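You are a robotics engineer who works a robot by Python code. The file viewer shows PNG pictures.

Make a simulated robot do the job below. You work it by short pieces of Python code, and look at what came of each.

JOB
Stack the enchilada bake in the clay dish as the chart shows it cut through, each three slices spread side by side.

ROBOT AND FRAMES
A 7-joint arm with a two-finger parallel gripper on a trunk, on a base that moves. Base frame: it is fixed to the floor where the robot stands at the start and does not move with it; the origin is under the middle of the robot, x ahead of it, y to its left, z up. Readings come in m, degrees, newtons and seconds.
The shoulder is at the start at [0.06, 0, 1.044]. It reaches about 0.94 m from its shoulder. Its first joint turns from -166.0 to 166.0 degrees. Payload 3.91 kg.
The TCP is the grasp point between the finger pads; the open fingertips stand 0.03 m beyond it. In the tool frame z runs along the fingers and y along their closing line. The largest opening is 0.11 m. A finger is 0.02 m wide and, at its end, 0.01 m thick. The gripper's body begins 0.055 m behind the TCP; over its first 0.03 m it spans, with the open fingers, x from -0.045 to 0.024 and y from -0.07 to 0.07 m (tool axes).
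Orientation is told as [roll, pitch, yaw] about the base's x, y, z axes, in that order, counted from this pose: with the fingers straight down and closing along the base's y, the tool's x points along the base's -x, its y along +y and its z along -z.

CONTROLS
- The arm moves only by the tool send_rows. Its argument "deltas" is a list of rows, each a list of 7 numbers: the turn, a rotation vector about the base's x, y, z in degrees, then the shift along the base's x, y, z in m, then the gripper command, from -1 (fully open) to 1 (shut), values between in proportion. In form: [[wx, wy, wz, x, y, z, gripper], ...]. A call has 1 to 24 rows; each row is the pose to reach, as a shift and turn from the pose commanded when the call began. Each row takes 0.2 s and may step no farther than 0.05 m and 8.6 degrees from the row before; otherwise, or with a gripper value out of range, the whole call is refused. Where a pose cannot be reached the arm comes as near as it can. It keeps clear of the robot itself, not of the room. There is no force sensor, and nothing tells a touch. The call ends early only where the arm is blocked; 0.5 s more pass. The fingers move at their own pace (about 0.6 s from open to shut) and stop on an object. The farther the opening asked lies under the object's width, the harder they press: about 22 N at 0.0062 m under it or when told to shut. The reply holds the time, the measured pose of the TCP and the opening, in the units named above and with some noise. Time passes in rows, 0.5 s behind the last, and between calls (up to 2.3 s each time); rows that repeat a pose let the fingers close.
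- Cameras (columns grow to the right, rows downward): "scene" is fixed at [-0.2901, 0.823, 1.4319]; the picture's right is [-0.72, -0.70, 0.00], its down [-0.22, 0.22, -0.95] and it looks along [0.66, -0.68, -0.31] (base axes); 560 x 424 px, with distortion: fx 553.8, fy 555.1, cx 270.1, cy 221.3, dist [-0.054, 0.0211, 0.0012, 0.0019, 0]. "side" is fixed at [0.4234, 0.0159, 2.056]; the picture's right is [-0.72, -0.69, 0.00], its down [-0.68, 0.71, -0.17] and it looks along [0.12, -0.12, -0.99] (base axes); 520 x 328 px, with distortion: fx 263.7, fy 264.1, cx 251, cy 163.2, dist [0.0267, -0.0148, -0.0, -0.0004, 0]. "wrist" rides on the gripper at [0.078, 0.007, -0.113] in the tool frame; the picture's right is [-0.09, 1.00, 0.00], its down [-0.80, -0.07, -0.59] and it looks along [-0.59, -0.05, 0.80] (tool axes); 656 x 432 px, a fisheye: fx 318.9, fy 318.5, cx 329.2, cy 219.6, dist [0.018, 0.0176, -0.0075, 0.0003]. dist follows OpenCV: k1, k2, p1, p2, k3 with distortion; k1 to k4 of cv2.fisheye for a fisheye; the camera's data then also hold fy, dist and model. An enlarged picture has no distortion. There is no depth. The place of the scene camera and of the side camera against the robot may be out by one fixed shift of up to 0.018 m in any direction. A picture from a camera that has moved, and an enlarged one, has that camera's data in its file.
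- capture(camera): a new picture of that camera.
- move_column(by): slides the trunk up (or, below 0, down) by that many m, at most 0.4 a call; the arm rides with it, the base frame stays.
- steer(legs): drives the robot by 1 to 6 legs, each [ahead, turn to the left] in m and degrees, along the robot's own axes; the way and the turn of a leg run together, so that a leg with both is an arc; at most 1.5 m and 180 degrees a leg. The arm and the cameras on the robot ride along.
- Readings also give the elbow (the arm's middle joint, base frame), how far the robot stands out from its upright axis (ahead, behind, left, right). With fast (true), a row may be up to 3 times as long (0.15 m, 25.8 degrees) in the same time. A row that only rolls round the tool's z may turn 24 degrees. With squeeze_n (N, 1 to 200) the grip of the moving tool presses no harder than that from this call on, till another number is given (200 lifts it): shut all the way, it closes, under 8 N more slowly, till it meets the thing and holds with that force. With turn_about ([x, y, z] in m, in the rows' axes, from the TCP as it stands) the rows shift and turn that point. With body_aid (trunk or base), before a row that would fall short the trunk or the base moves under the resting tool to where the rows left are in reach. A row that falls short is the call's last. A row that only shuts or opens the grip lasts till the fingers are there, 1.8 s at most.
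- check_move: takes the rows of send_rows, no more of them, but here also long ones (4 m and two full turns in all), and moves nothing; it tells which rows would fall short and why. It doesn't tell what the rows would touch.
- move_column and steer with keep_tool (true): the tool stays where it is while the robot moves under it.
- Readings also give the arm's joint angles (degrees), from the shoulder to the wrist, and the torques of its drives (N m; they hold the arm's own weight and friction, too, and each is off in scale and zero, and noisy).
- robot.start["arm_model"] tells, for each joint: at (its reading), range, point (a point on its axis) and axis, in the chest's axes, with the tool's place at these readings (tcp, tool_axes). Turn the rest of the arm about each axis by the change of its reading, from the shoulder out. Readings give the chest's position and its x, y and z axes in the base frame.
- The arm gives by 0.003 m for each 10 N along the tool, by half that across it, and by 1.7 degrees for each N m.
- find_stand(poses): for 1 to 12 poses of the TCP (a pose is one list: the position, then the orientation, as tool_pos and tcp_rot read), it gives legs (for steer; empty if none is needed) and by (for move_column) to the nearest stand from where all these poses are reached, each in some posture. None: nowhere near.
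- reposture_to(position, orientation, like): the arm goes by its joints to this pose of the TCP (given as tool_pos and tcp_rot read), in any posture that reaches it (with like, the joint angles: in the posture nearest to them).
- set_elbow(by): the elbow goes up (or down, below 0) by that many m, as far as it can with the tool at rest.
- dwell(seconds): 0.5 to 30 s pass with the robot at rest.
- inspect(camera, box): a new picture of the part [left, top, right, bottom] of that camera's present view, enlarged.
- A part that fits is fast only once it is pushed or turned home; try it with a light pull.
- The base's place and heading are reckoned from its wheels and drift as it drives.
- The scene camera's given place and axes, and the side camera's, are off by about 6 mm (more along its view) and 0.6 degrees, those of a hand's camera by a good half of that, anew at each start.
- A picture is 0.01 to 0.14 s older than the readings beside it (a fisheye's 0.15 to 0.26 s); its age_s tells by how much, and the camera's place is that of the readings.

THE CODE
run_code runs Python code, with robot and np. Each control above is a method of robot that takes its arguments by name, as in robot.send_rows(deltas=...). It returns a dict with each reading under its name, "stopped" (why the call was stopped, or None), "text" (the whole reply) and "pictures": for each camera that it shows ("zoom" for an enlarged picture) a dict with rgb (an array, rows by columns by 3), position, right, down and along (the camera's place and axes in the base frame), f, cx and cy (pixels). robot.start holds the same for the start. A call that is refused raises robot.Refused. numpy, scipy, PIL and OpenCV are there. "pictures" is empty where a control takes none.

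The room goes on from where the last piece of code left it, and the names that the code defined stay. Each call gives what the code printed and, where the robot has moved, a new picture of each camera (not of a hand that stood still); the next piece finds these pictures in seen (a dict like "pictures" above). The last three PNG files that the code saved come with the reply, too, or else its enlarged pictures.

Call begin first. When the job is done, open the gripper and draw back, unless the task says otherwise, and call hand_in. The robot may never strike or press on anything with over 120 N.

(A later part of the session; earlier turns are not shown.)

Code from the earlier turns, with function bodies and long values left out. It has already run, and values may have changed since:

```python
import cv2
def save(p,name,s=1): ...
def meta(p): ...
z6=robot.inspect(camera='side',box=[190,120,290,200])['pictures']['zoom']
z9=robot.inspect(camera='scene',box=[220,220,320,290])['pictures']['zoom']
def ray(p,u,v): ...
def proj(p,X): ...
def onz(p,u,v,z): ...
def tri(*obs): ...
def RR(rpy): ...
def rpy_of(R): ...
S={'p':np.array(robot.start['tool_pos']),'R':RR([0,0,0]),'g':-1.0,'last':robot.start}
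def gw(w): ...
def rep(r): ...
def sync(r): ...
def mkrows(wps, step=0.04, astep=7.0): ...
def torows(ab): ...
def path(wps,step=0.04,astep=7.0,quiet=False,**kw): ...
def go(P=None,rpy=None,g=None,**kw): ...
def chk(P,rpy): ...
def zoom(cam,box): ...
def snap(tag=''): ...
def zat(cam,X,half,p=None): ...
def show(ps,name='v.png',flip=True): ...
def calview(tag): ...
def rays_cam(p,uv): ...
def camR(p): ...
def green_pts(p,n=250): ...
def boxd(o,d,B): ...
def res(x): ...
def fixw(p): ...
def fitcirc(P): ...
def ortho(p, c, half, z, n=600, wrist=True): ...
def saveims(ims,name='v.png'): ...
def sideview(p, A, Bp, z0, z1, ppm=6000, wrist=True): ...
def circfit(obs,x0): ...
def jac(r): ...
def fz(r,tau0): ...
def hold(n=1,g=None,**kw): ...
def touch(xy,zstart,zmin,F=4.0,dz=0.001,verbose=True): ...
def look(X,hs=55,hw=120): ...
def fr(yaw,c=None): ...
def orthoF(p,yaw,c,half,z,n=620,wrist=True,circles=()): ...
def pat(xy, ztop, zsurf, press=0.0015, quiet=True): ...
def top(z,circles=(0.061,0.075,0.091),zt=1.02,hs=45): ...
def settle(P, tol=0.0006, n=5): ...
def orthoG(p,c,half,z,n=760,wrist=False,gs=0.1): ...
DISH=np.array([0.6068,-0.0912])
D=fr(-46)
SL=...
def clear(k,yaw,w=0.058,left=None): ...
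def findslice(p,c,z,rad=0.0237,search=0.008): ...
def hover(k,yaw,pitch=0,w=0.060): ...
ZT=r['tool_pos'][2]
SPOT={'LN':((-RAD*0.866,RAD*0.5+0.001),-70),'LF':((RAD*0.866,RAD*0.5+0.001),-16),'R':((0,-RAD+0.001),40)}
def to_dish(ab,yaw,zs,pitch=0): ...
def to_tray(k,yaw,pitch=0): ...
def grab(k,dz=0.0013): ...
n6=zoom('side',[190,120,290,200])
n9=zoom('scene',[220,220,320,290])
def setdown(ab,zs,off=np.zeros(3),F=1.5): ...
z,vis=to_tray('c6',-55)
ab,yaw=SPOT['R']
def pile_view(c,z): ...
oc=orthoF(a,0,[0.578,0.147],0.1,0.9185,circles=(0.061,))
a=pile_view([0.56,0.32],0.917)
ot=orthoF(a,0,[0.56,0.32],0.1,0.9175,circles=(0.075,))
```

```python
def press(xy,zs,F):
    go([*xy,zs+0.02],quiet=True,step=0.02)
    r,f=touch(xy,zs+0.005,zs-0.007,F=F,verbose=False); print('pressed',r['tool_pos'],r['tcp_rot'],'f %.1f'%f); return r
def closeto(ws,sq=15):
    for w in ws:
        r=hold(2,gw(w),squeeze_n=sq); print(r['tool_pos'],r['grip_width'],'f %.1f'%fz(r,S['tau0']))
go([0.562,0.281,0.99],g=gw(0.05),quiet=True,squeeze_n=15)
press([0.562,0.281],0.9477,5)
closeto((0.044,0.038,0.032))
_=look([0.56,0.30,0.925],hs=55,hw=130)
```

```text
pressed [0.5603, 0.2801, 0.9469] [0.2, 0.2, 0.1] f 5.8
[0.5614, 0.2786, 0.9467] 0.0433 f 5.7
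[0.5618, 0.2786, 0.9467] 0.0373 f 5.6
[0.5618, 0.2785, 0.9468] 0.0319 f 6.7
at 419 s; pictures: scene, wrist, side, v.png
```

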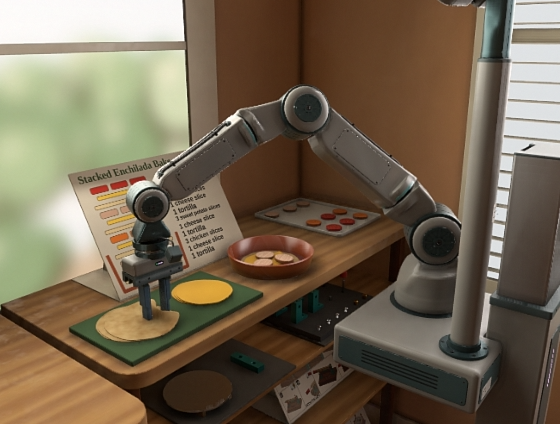

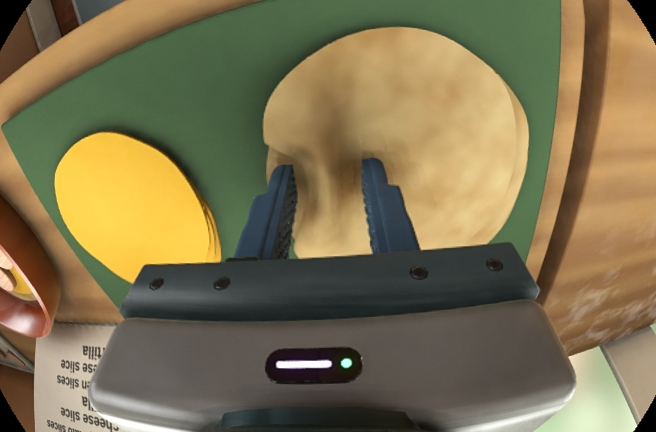

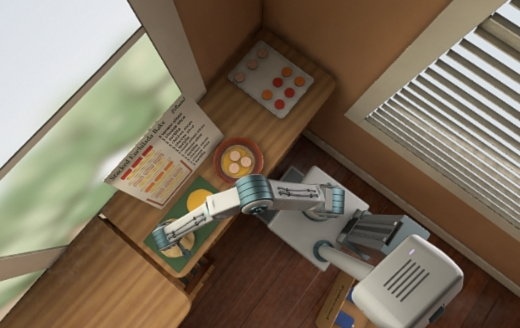

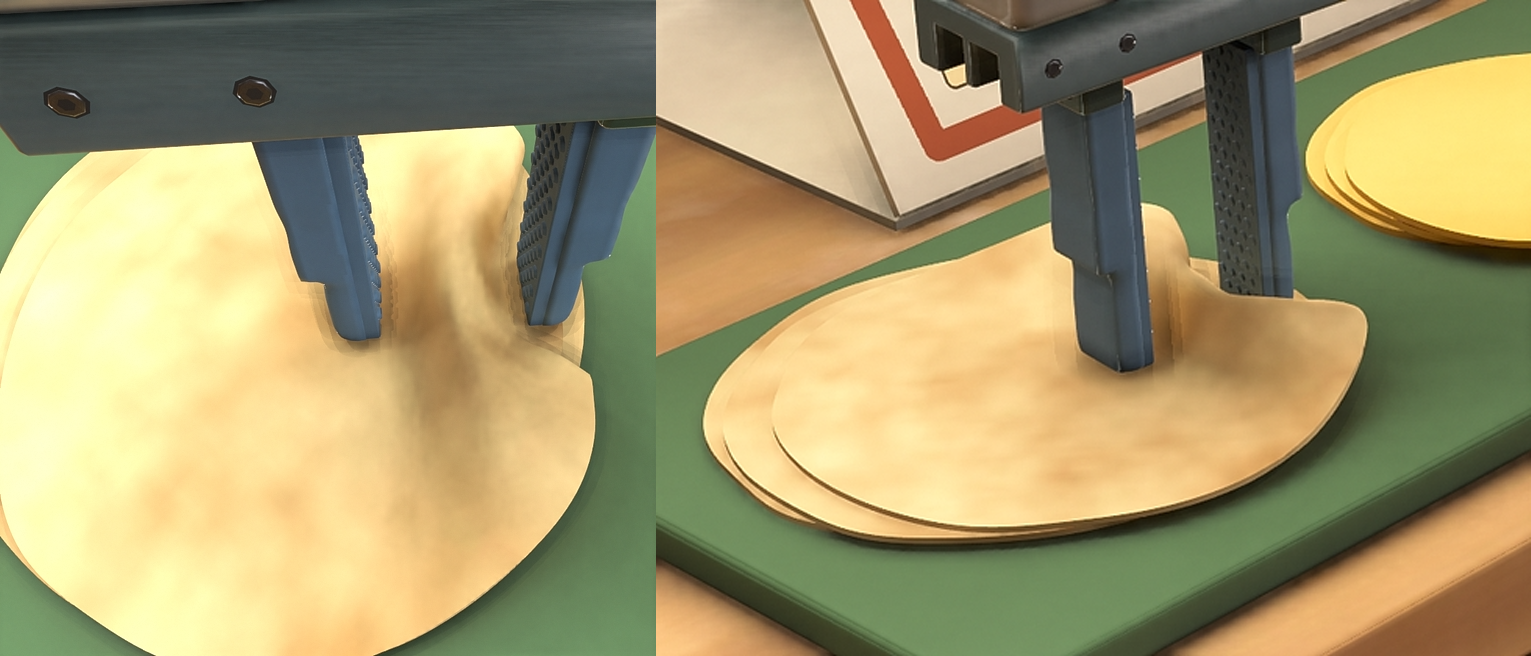

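```python
closeto((0.025,0.018,0.012,0.007))
go(S['p']+[0,0,0.0015],quiet=True)
r=hold(3,gw(0.002),squeeze_n=5); print(r['tool_pos'],r['grip_width'])
r=go([0.562,0.29,0.975],step=0.006)
robot.dwell(seconds=0.5)
_=look([0.56,0.30,0.935],hs=55,hw=130)
```

```text
[0.5618, 0.2786, 0.9468] 0.0256 f 5.4
[0.5619, 0.2788, 0.9468] 0.0164 f 6.0
[0.5619, 0.2787, 0.9468] 0.0113 f 5.8
[0.5624, 0.2799, 0.948] 0.0073 f 5.6
[0.5622, 0.2796, 0.9481] 0.0039
t 426.0 pos [0.5623, 0.2878, 0.974] rot [0.0, 0.1, 0.1] w 0.004 q [-33.5, 42.3, 28.0, 78.9, -20.5, 63.7, 70.4]
at 427 s; pictures: scene, wrist, side, v.png
```

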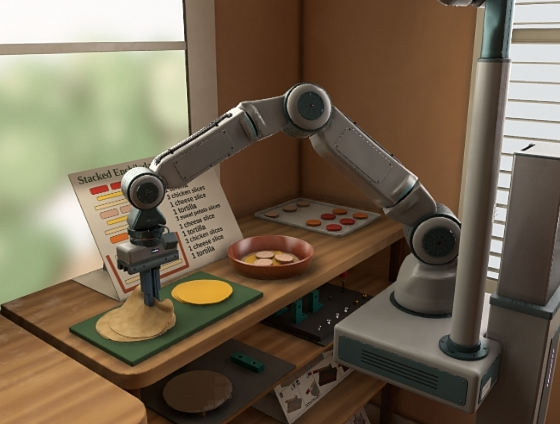

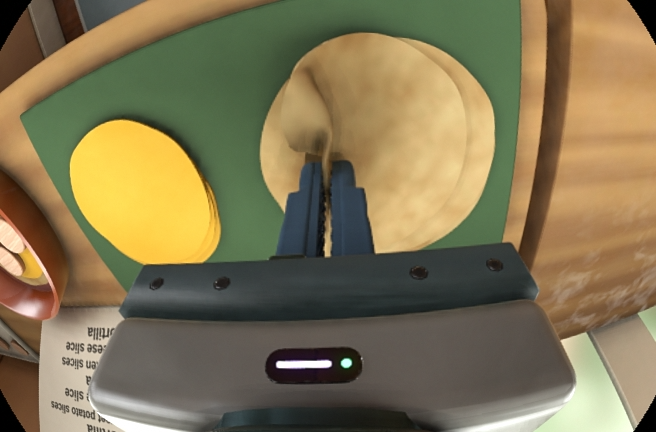

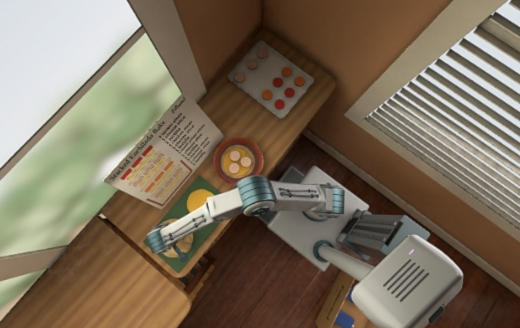

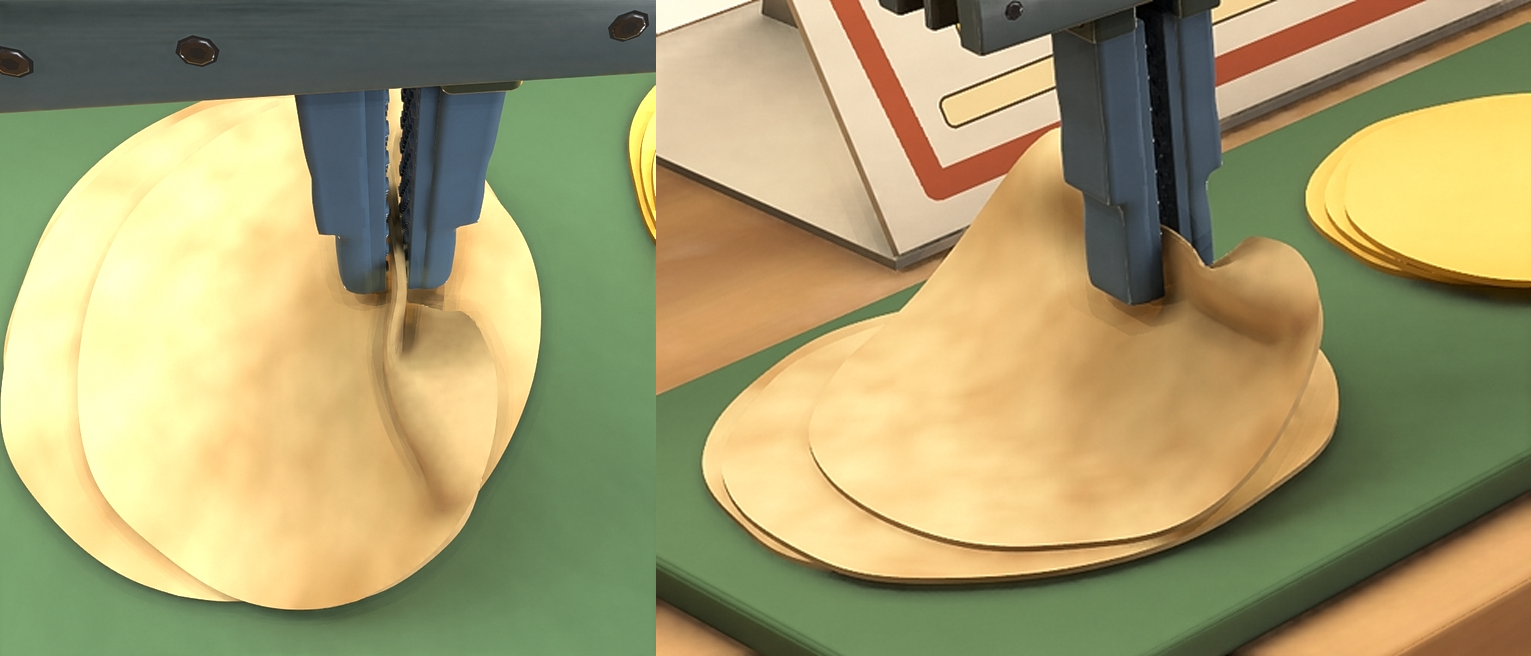

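```python
path([([0.562,0.31,1.02],None,None,0.012),([0.562,0.31,1.085],None,None,0.015),(D(0.002,0.045,1.085),RR([0,0,-46]),None,0.025),(D(0.002,0.045,1.055),None,None,0.012)])
robot.dwell(seconds=0.5)
_=look([*DISH,0.97],hs=60,hw=130)
```

```text
t 433.4 pos [0.6405, -0.0632, 1.0556] rot [-0.1, -0.3, -45.9] w 0.0039 q [-0.9, 12.0, 14.9, 109.6, -3.9, 58.7, 69.5]
at 436 s; pictures: scene, wrist, side, v.png
```

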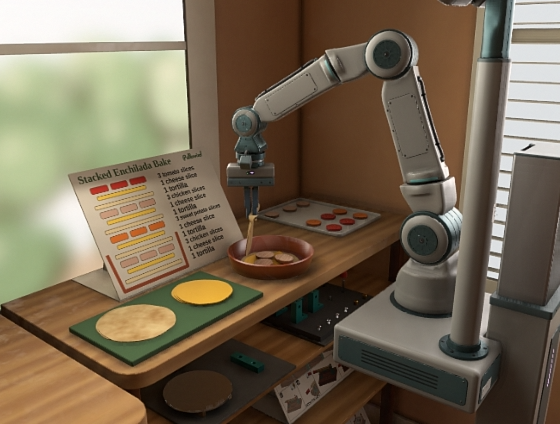

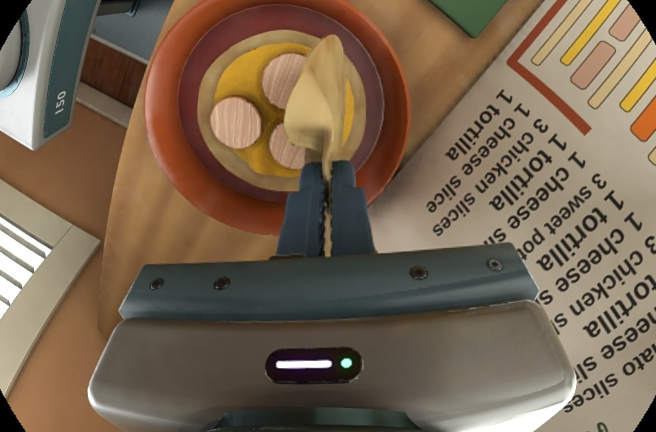

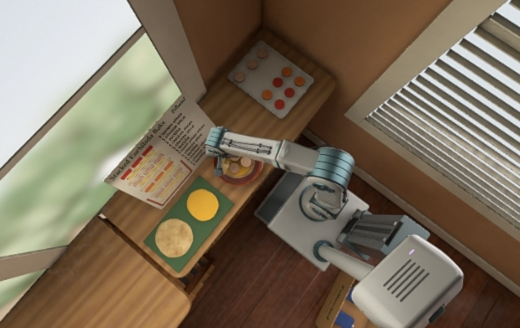

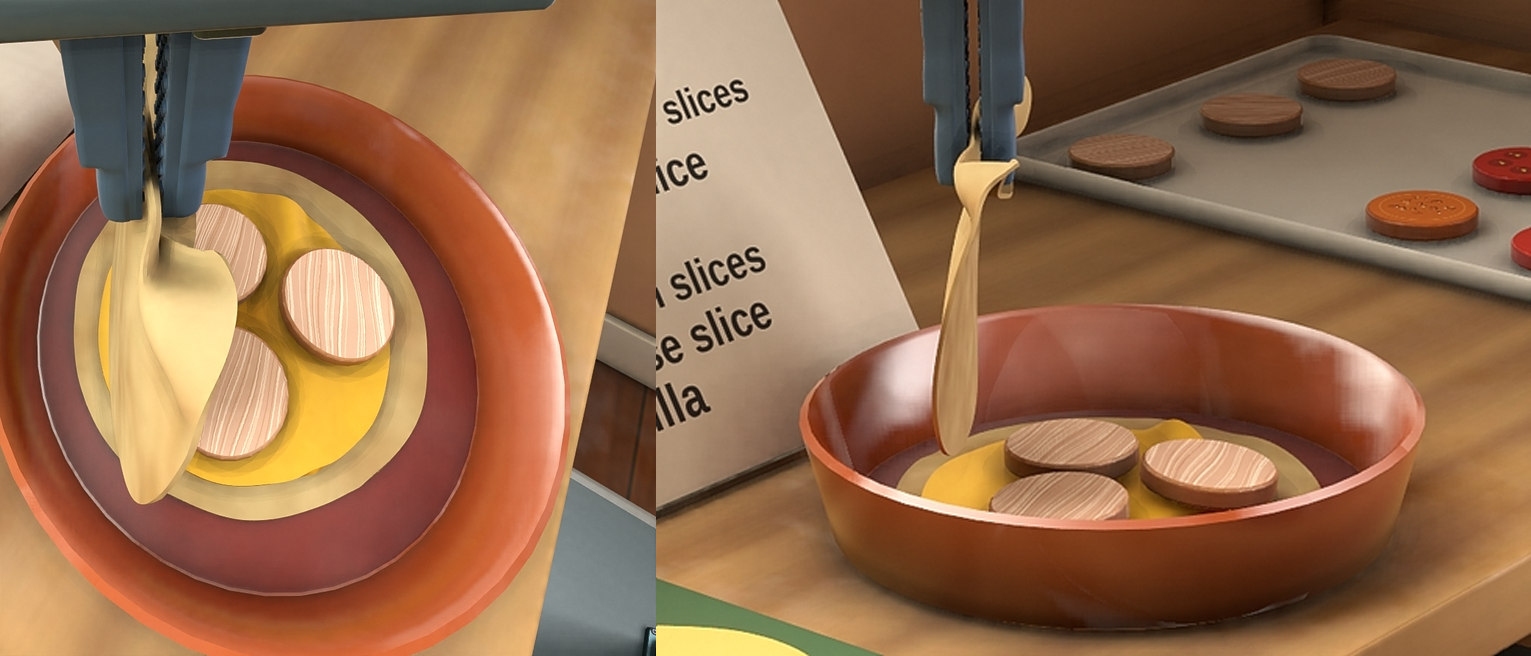

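```python
path([(D(0.002,0.066,1.055),None,None,0.008),(D(0.002,0.066,1.041),None,None,0.005),(D(0.002,0.048,1.033),None,None,0.005),(D(0.002,0.028,1.021),None,None,0.005)])
robot.dwell(seconds=0.5)
_=look([*DISH,0.955],hs=55,hw=130)
```

```text
t 441.7 pos [0.6281, -0.0739, 1.0206] rot [0.0, -0.3, -45.8] w 0.0039 q [-0.6, 12.2, 14.3, 115.6, -4.1, 52.4, 68.9]
at 442 s; pictures: scene, wrist, side, v.png
```

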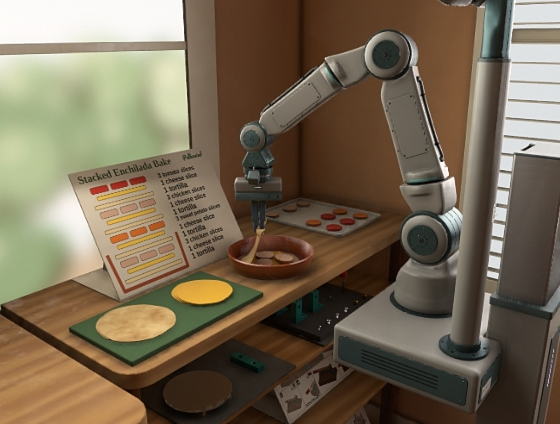

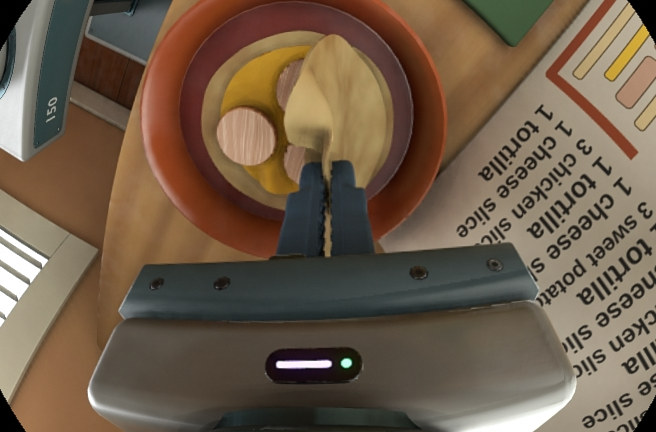

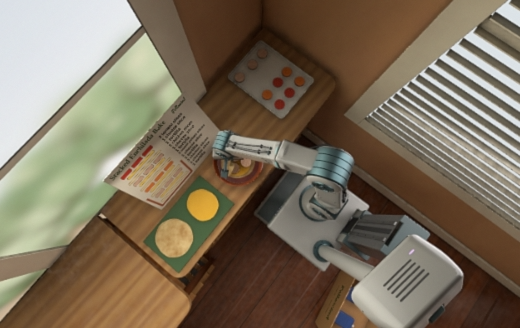

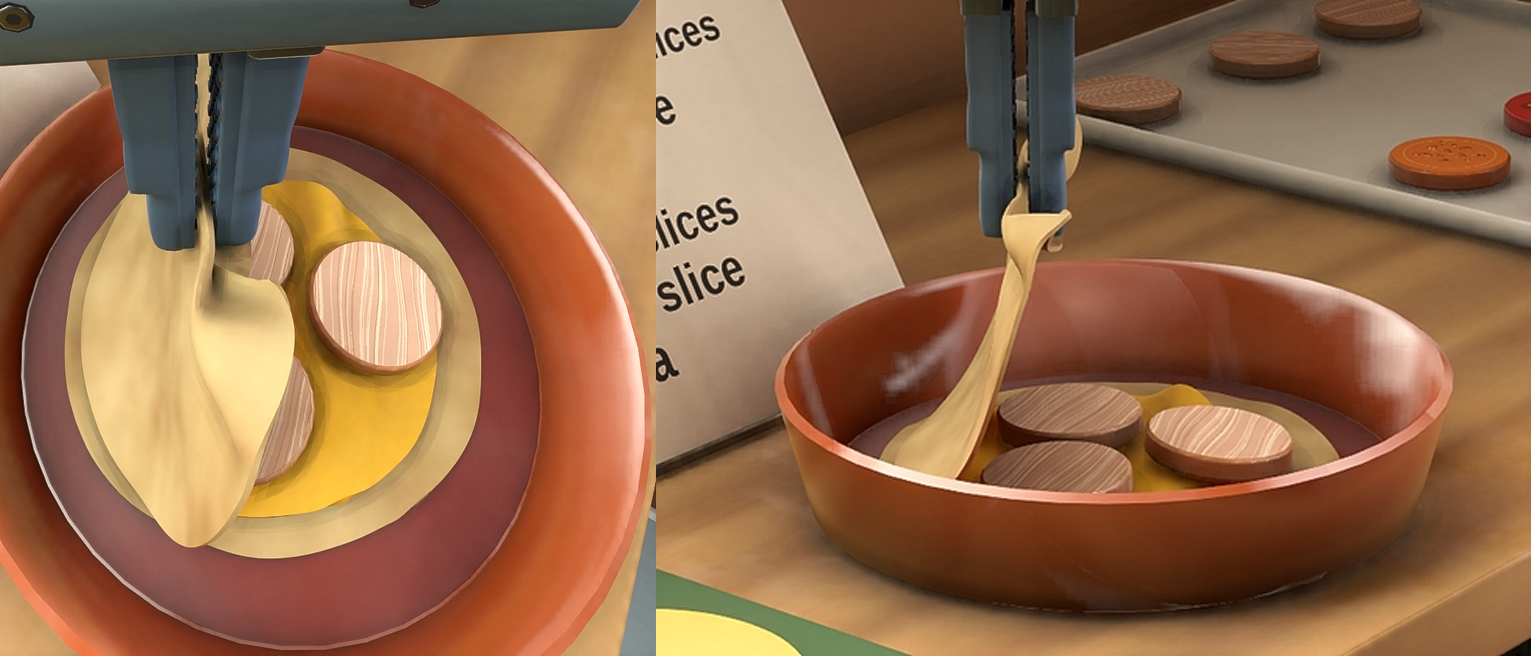

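```python
path([(D(0.002,0.016,1.004),None,None,0.005),(D(0.002,0.0,0.984),None,None,0.005),(D(0.002,-0.015,0.964),None,None,0.005)])
robot.dwell(seconds=0.5)
a=zat('wrist',[*DISH,0.92],150); b=zat('scene',[*DISH,0.935],45)
saveims([orthoF(a,-46,DISH,0.11,0.912,circles=(0.075,0.091)),cv2.resize(b['rgb'],None,fx=1.47,fy=1.47,interpolation=cv2.INTER_CUBIC)])
```

```text
t 446.1 pos [0.5959, -0.1047, 0.9631] rot [0.0, -0.3, -45.8] w 0.0039 q [1.1, 12.7, 12.8, 126.5, -4.6, 41.1, 66.7]
at 447 s; pictures: scene, wrist, side, v.png
```

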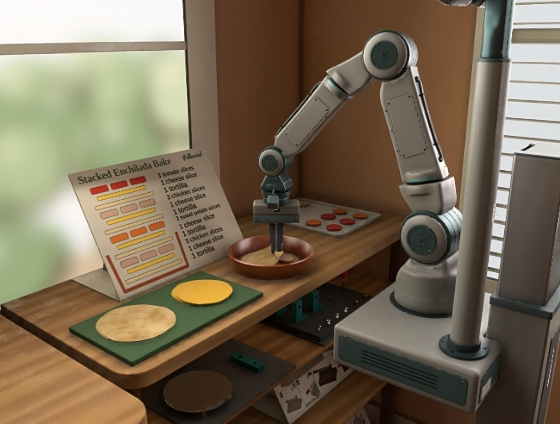

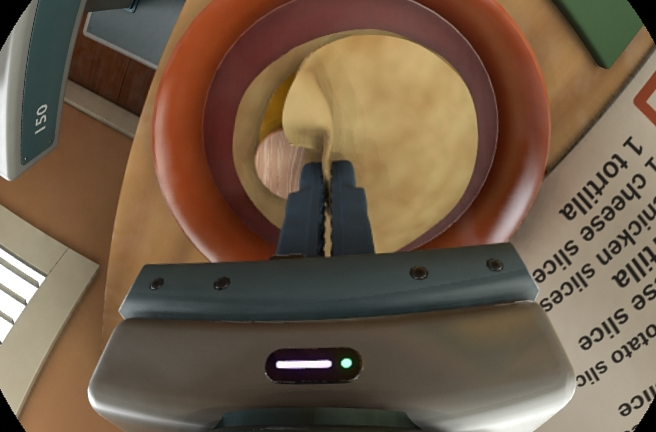

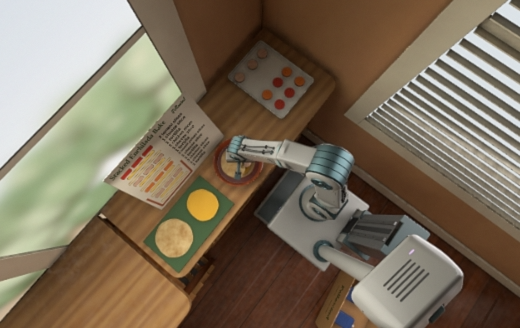

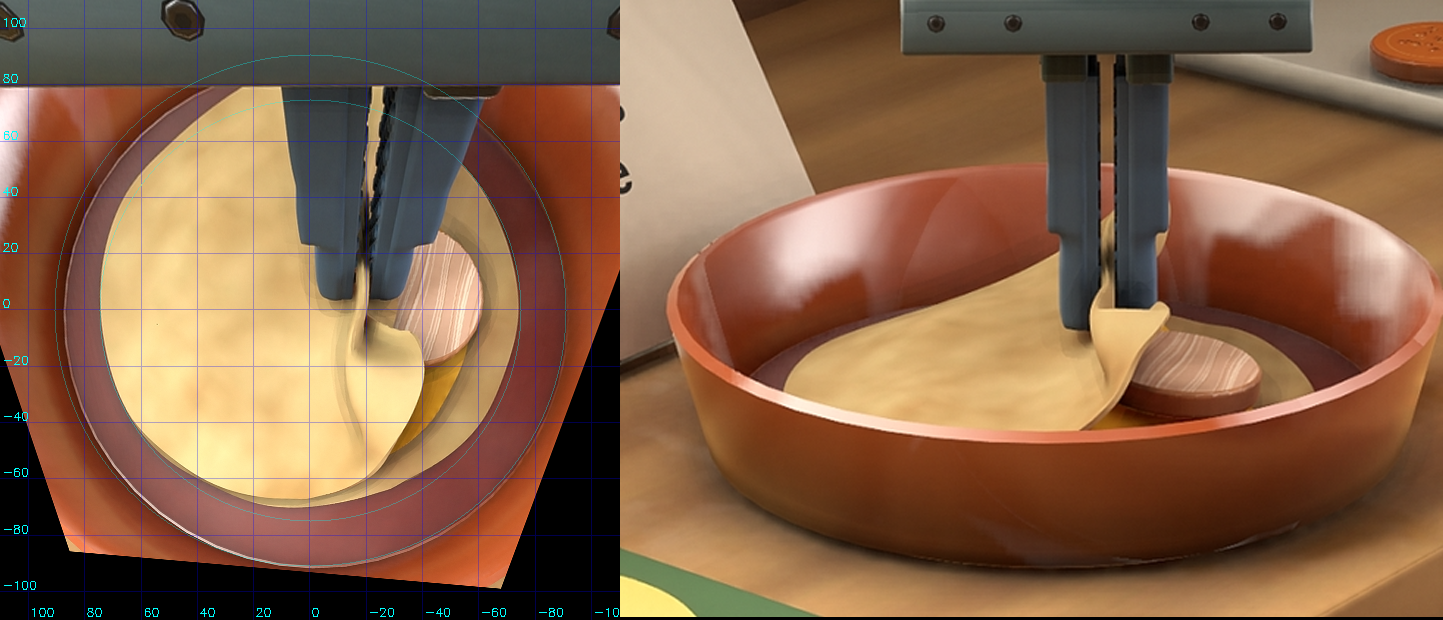

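```python
go(D(-0.001,-0.021,0.954),step=0.004)
r=path([(D(-0.001,-0.021-0.003*i,0.954),None,gw(0.005+0.007*i)) for i in range(1,7) for _ in (0,1)],squeeze_n=15)
robot.dwell(seconds=0.5)
a0=zat('wrist',[*DISH,0.92],150)
go(D(-0.001,-0.039,0.985),step=0.008,quiet=True)
a,b=top(0.916,circles=(0.075,0.091))
saveims([a0['rgb'][::-1,::-1],a['rgb'][::-1,::-1]],'v0.png')
```

```text
t 447.7 pos [0.5918, -0.1069, 0.9532] rot [0.0, -0.2, -45.8] w 0.0039 q [4.2, 13.3, 16.3, 128.2, -6.2, 39.0, 68.5]  
t 450.1 pos [0.5775, -0.1178, 0.9527] rot [0.1, 0.0, -45.8] w 0.0473 q [5.7, 11.4, 16.1, 130.9, -5.1, 38.2, 65.9]
at 453 s; pictures: scene, wrist, side, v.png, v0.png
```

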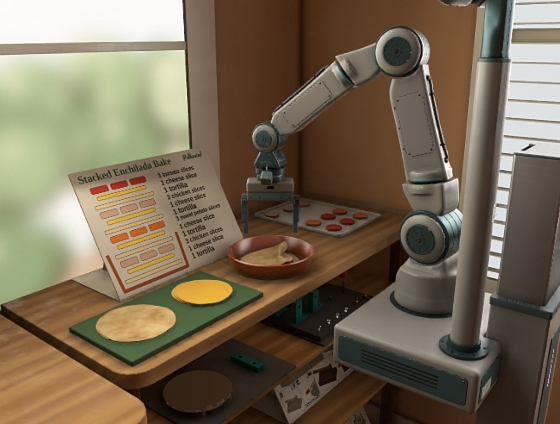

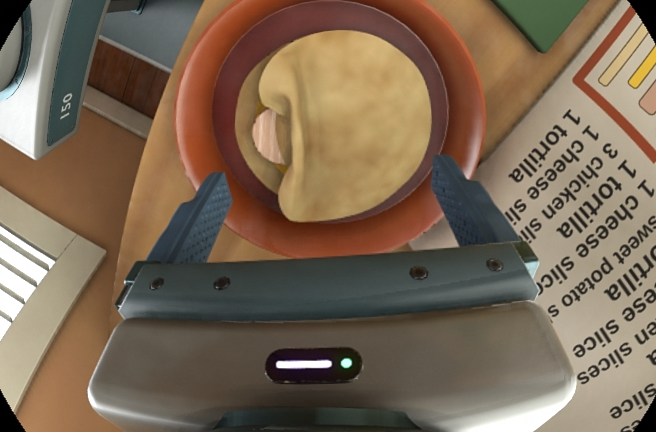

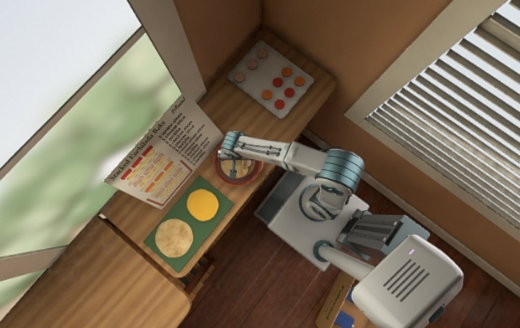

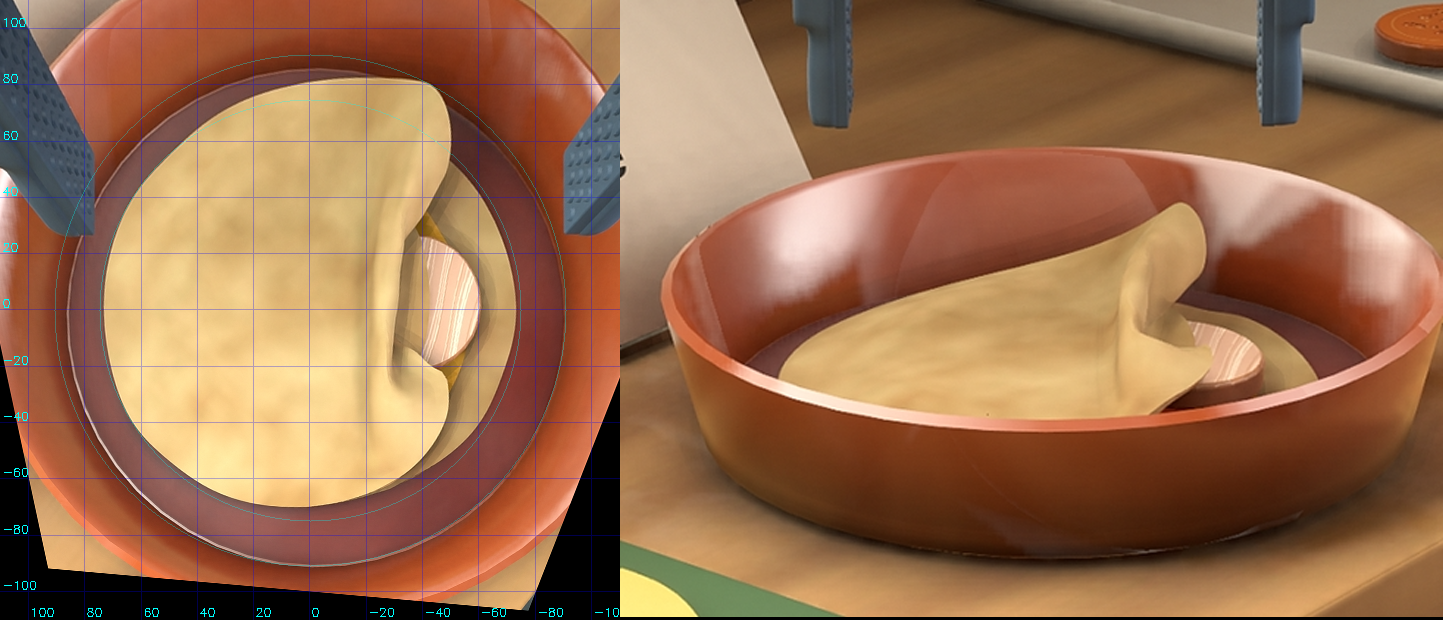

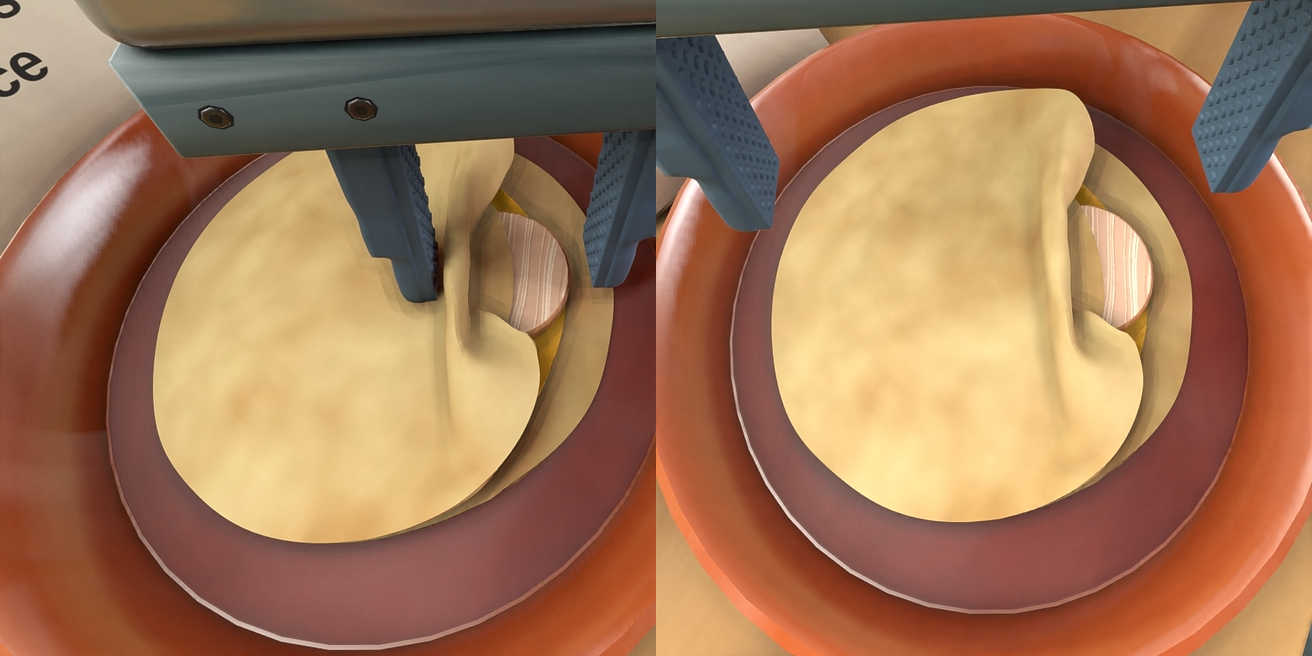

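```python
go(D(0.004,-0.0255,0.985),g=gw(0.013),quiet=True,squeeze_n=15); hold(2)
r=go(D(0.004,-0.0255,0.972),quiet=True); r=settle(D(0.004,-0.0255,0.972),tol=0.0008); rep(r)
r=go(D(0.004,-0.0255,0.958),step=0.004,quiet=True)
r,f=touch(D(0.004,-0.0255,0)[:2],0.956,0.944,F=4)
a0=zat('wrist',D(0,-0.03,0.925),90); b0=zat('scene',D(0,-0.03,0.93),30)
zc=S['p'][2]
r=path([(D(0.004,-0.0255-0.002*i,zc),None,gw(0.013+0.004*i)) for i in range(1,4) for _ in (0,1)]); print(fz(r,S['tau0']))
robot.dwell(seconds=0.5)
a=zat('wrist',D(0,-0.03,0.925),90); b=zat('scene',D(0,-0.03,0.93),30)
saveims([a0['rgb'][::-1,::-1],b0['rgb']],'v0.png');saveims([a['rgb'][::-1,::-1],b['rgb']])
```

```text
t 458.3 pos [0.5912, -0.1113, 0.9732] rot [0.1, -0.1, -45.9] w 0.0132 q [5.1, 10.8, 15.8, 127.3, -4.3, 42.3, 65.5]  
cmd 0.9550 [0.5909, -0.113, 0.9544] f 0.9
cmd 0.9540 [0.5909, -0.1129, 0.9535] f 0.3
cmd 0.9530 [0.5924, -0.1133, 0.9533] f 0.7
cmd 0.9520 [0.5913, -0.113, 0.9526] f 0.6
cmd 0.9510 [0.5903, -0.1126, 0.951] f 2.5
cmd 0.9500 [0.5904, -0.1126, 0.9508] f 3.7
cmd 0.9490 [0.591, -0.1128, 0.9495] f 5.0
t 465.5 pos [0.5873, -0.1174, 0.9505] rot [0.1, 0.2, -45.7] w 0.0246 q [5.1, 12.9, 15.2, 129.3, -5.0, 38.5, 65.5]  
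5.42724538291292
at 466 s; pictures: scene, wrist, side, v0.png, v.png
```

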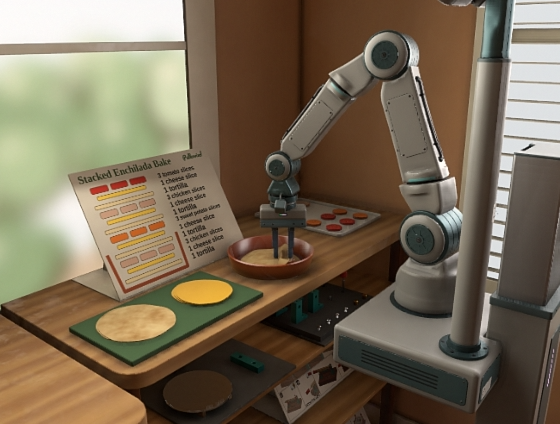

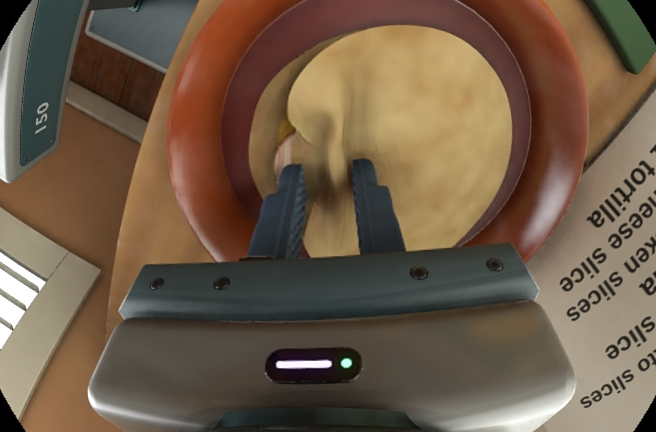

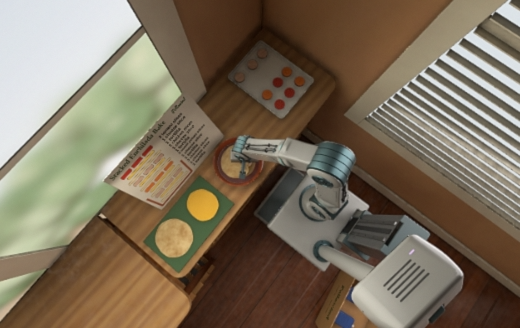

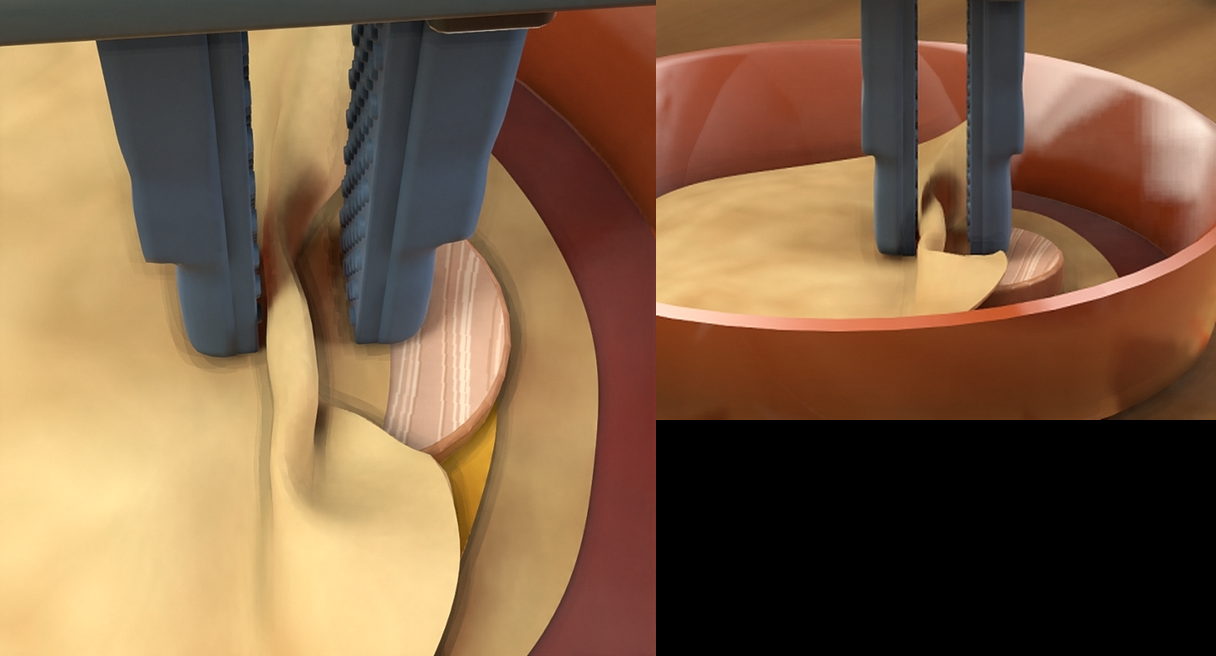

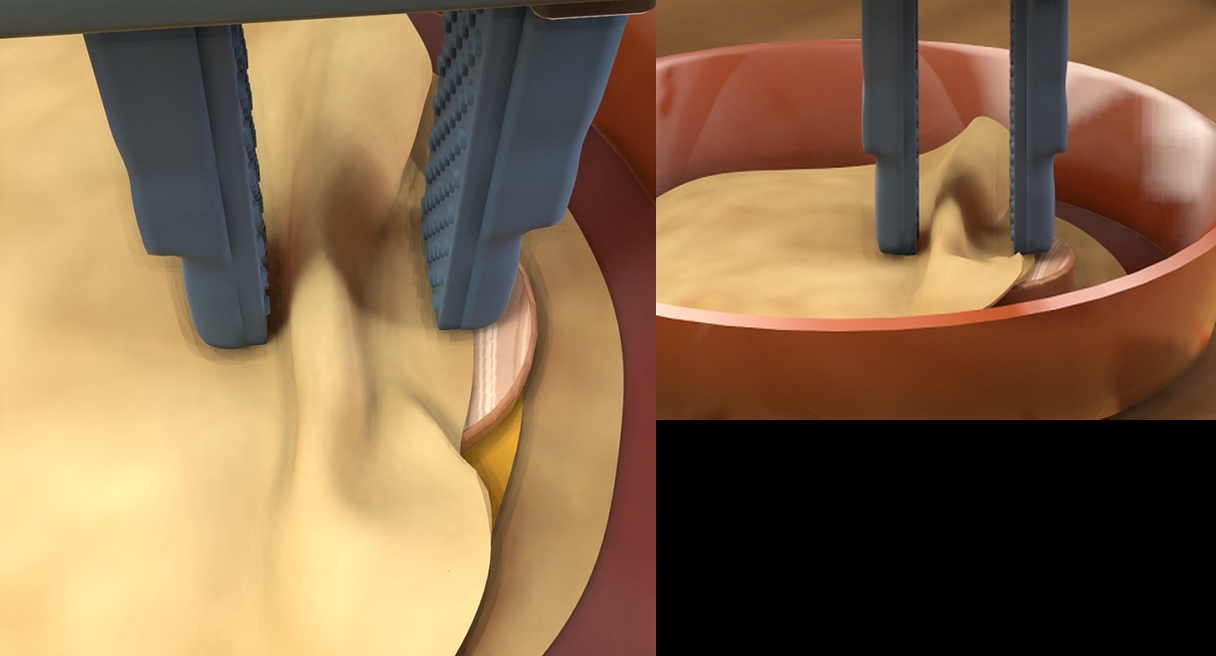

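```python
r=path([(D(0.004,-0.0315-0.001*i,zc),None,gw(0.025+0.004*i)) for i in range(1,4) for _ in (0,1)]); print(fz(r,S['tau0']))
robot.dwell(seconds=0.5)
a0=zat('wrist',D(0,-0.03,0.925),90); b0=zat('scene',D(0,-0.03,0.93),30)
go(D(0.004,-0.0345,0.985),step=0.008,quiet=True)
a,b=top(0.916,circles=(0.075,0.091))
saveims([a0['rgb'][::-1,::-1],b0['rgb']],'v0.png')
```

```text
t 467.7 pos [0.5849, -0.118, 0.9498] rot [0.1, 0.1, -45.7] w 0.0369 q [5.2, 12.7, 15.1, 129.7, -5.1, 38.3, 65.4]  
8.743196435911237
at 471 s; pictures: scene, wrist, side, v.png, v0.png
```

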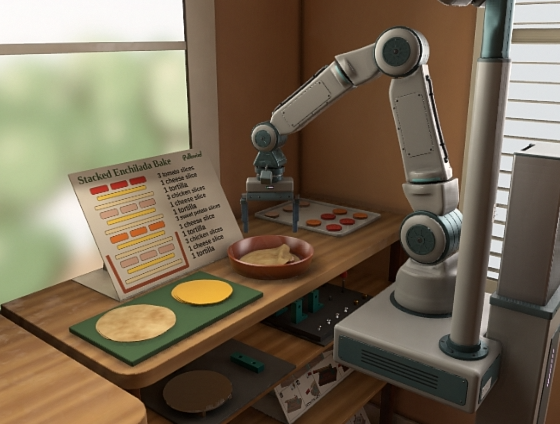

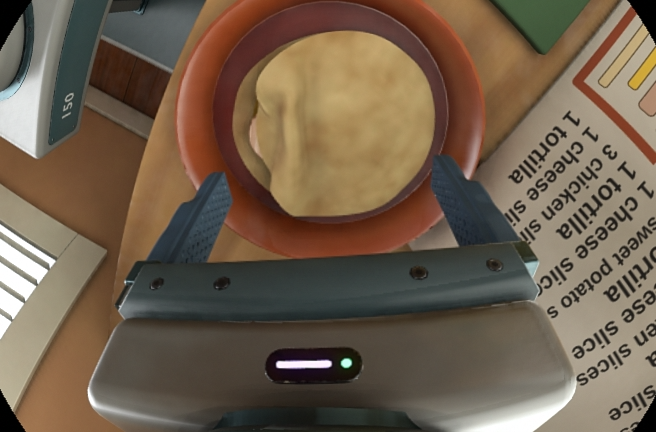

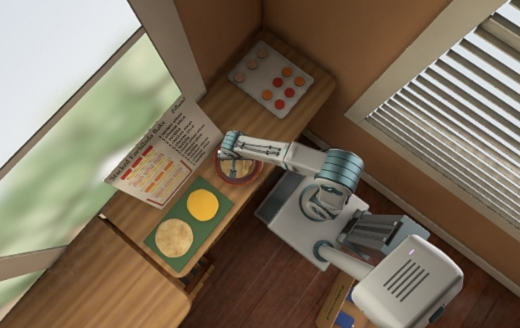

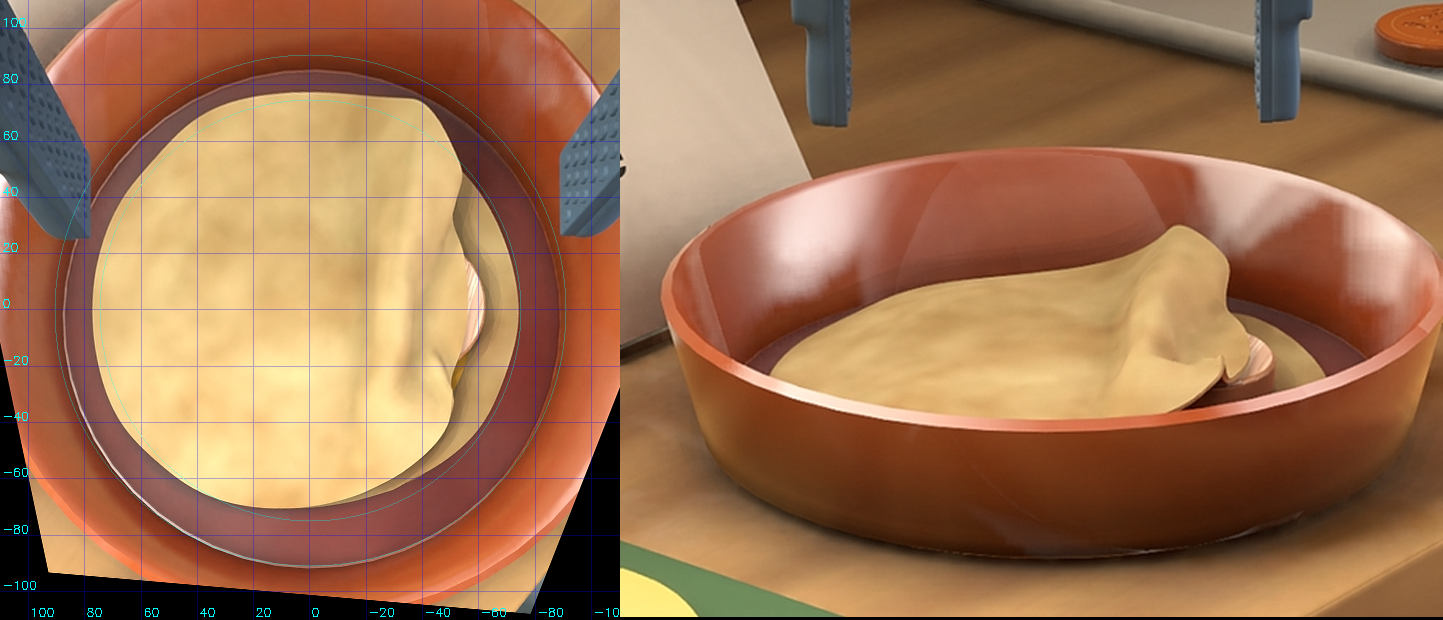

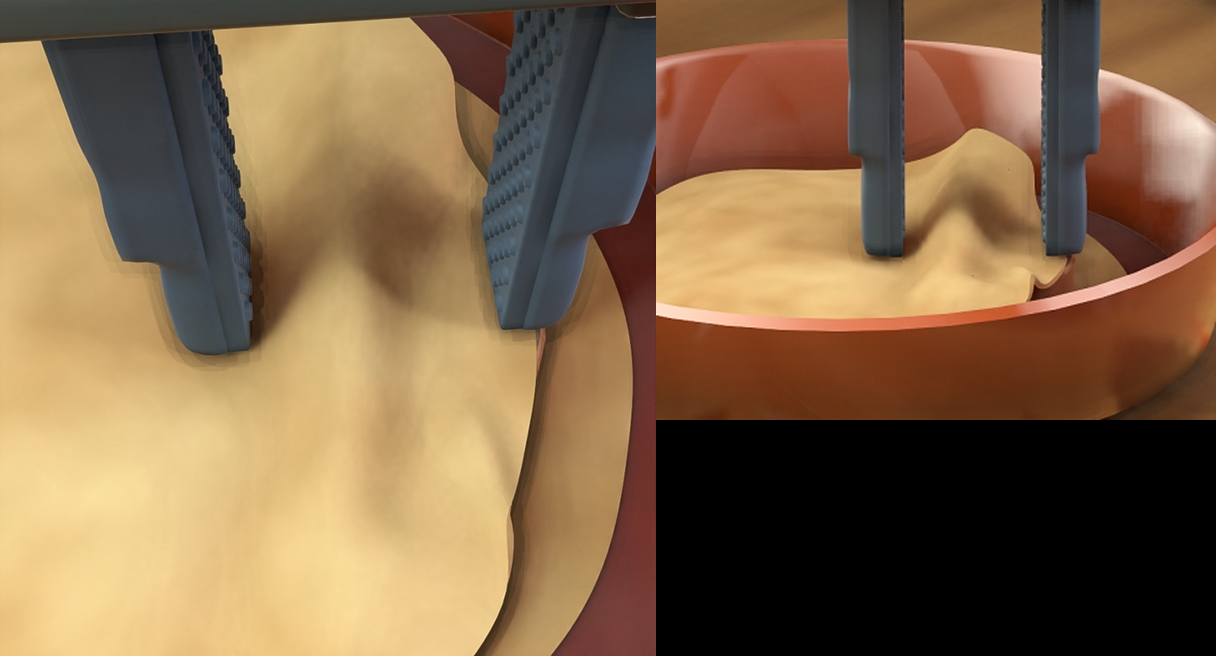

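```python
go(D(0.002,-0.034,1.0),[0,0,44],g=gw(0.016),quiet=True,squeeze_n=15)
go(D(0.002,-0.034,0.98),quiet=True); r=robot.dwell(seconds=0.5); S['tau0']=np.array(r['joint torques'])
print(pat(D(0.002,-0.034,0)[:2],0.985,0.9495,press=0.001))
b1=zat('scene',[*DISH,0.93],45)
print(pat(D(0.036,-0.034,0)[:2],0.985,0.947,press=0.001))
b2=zat('scene',[*DISH,0.93],45)
go(D(0.036,-0.034,1.0),quiet=True)
a,b=top(0.916,circles=(0.075,0.091))
saveims([b1['rgb'],b2['rgb']],'v0.png')
```

```text
(0.9505, 6.1)
(0.9492, 7.6)
at 486 s; pictures: scene, wrist, side, v.png, v0.png
```

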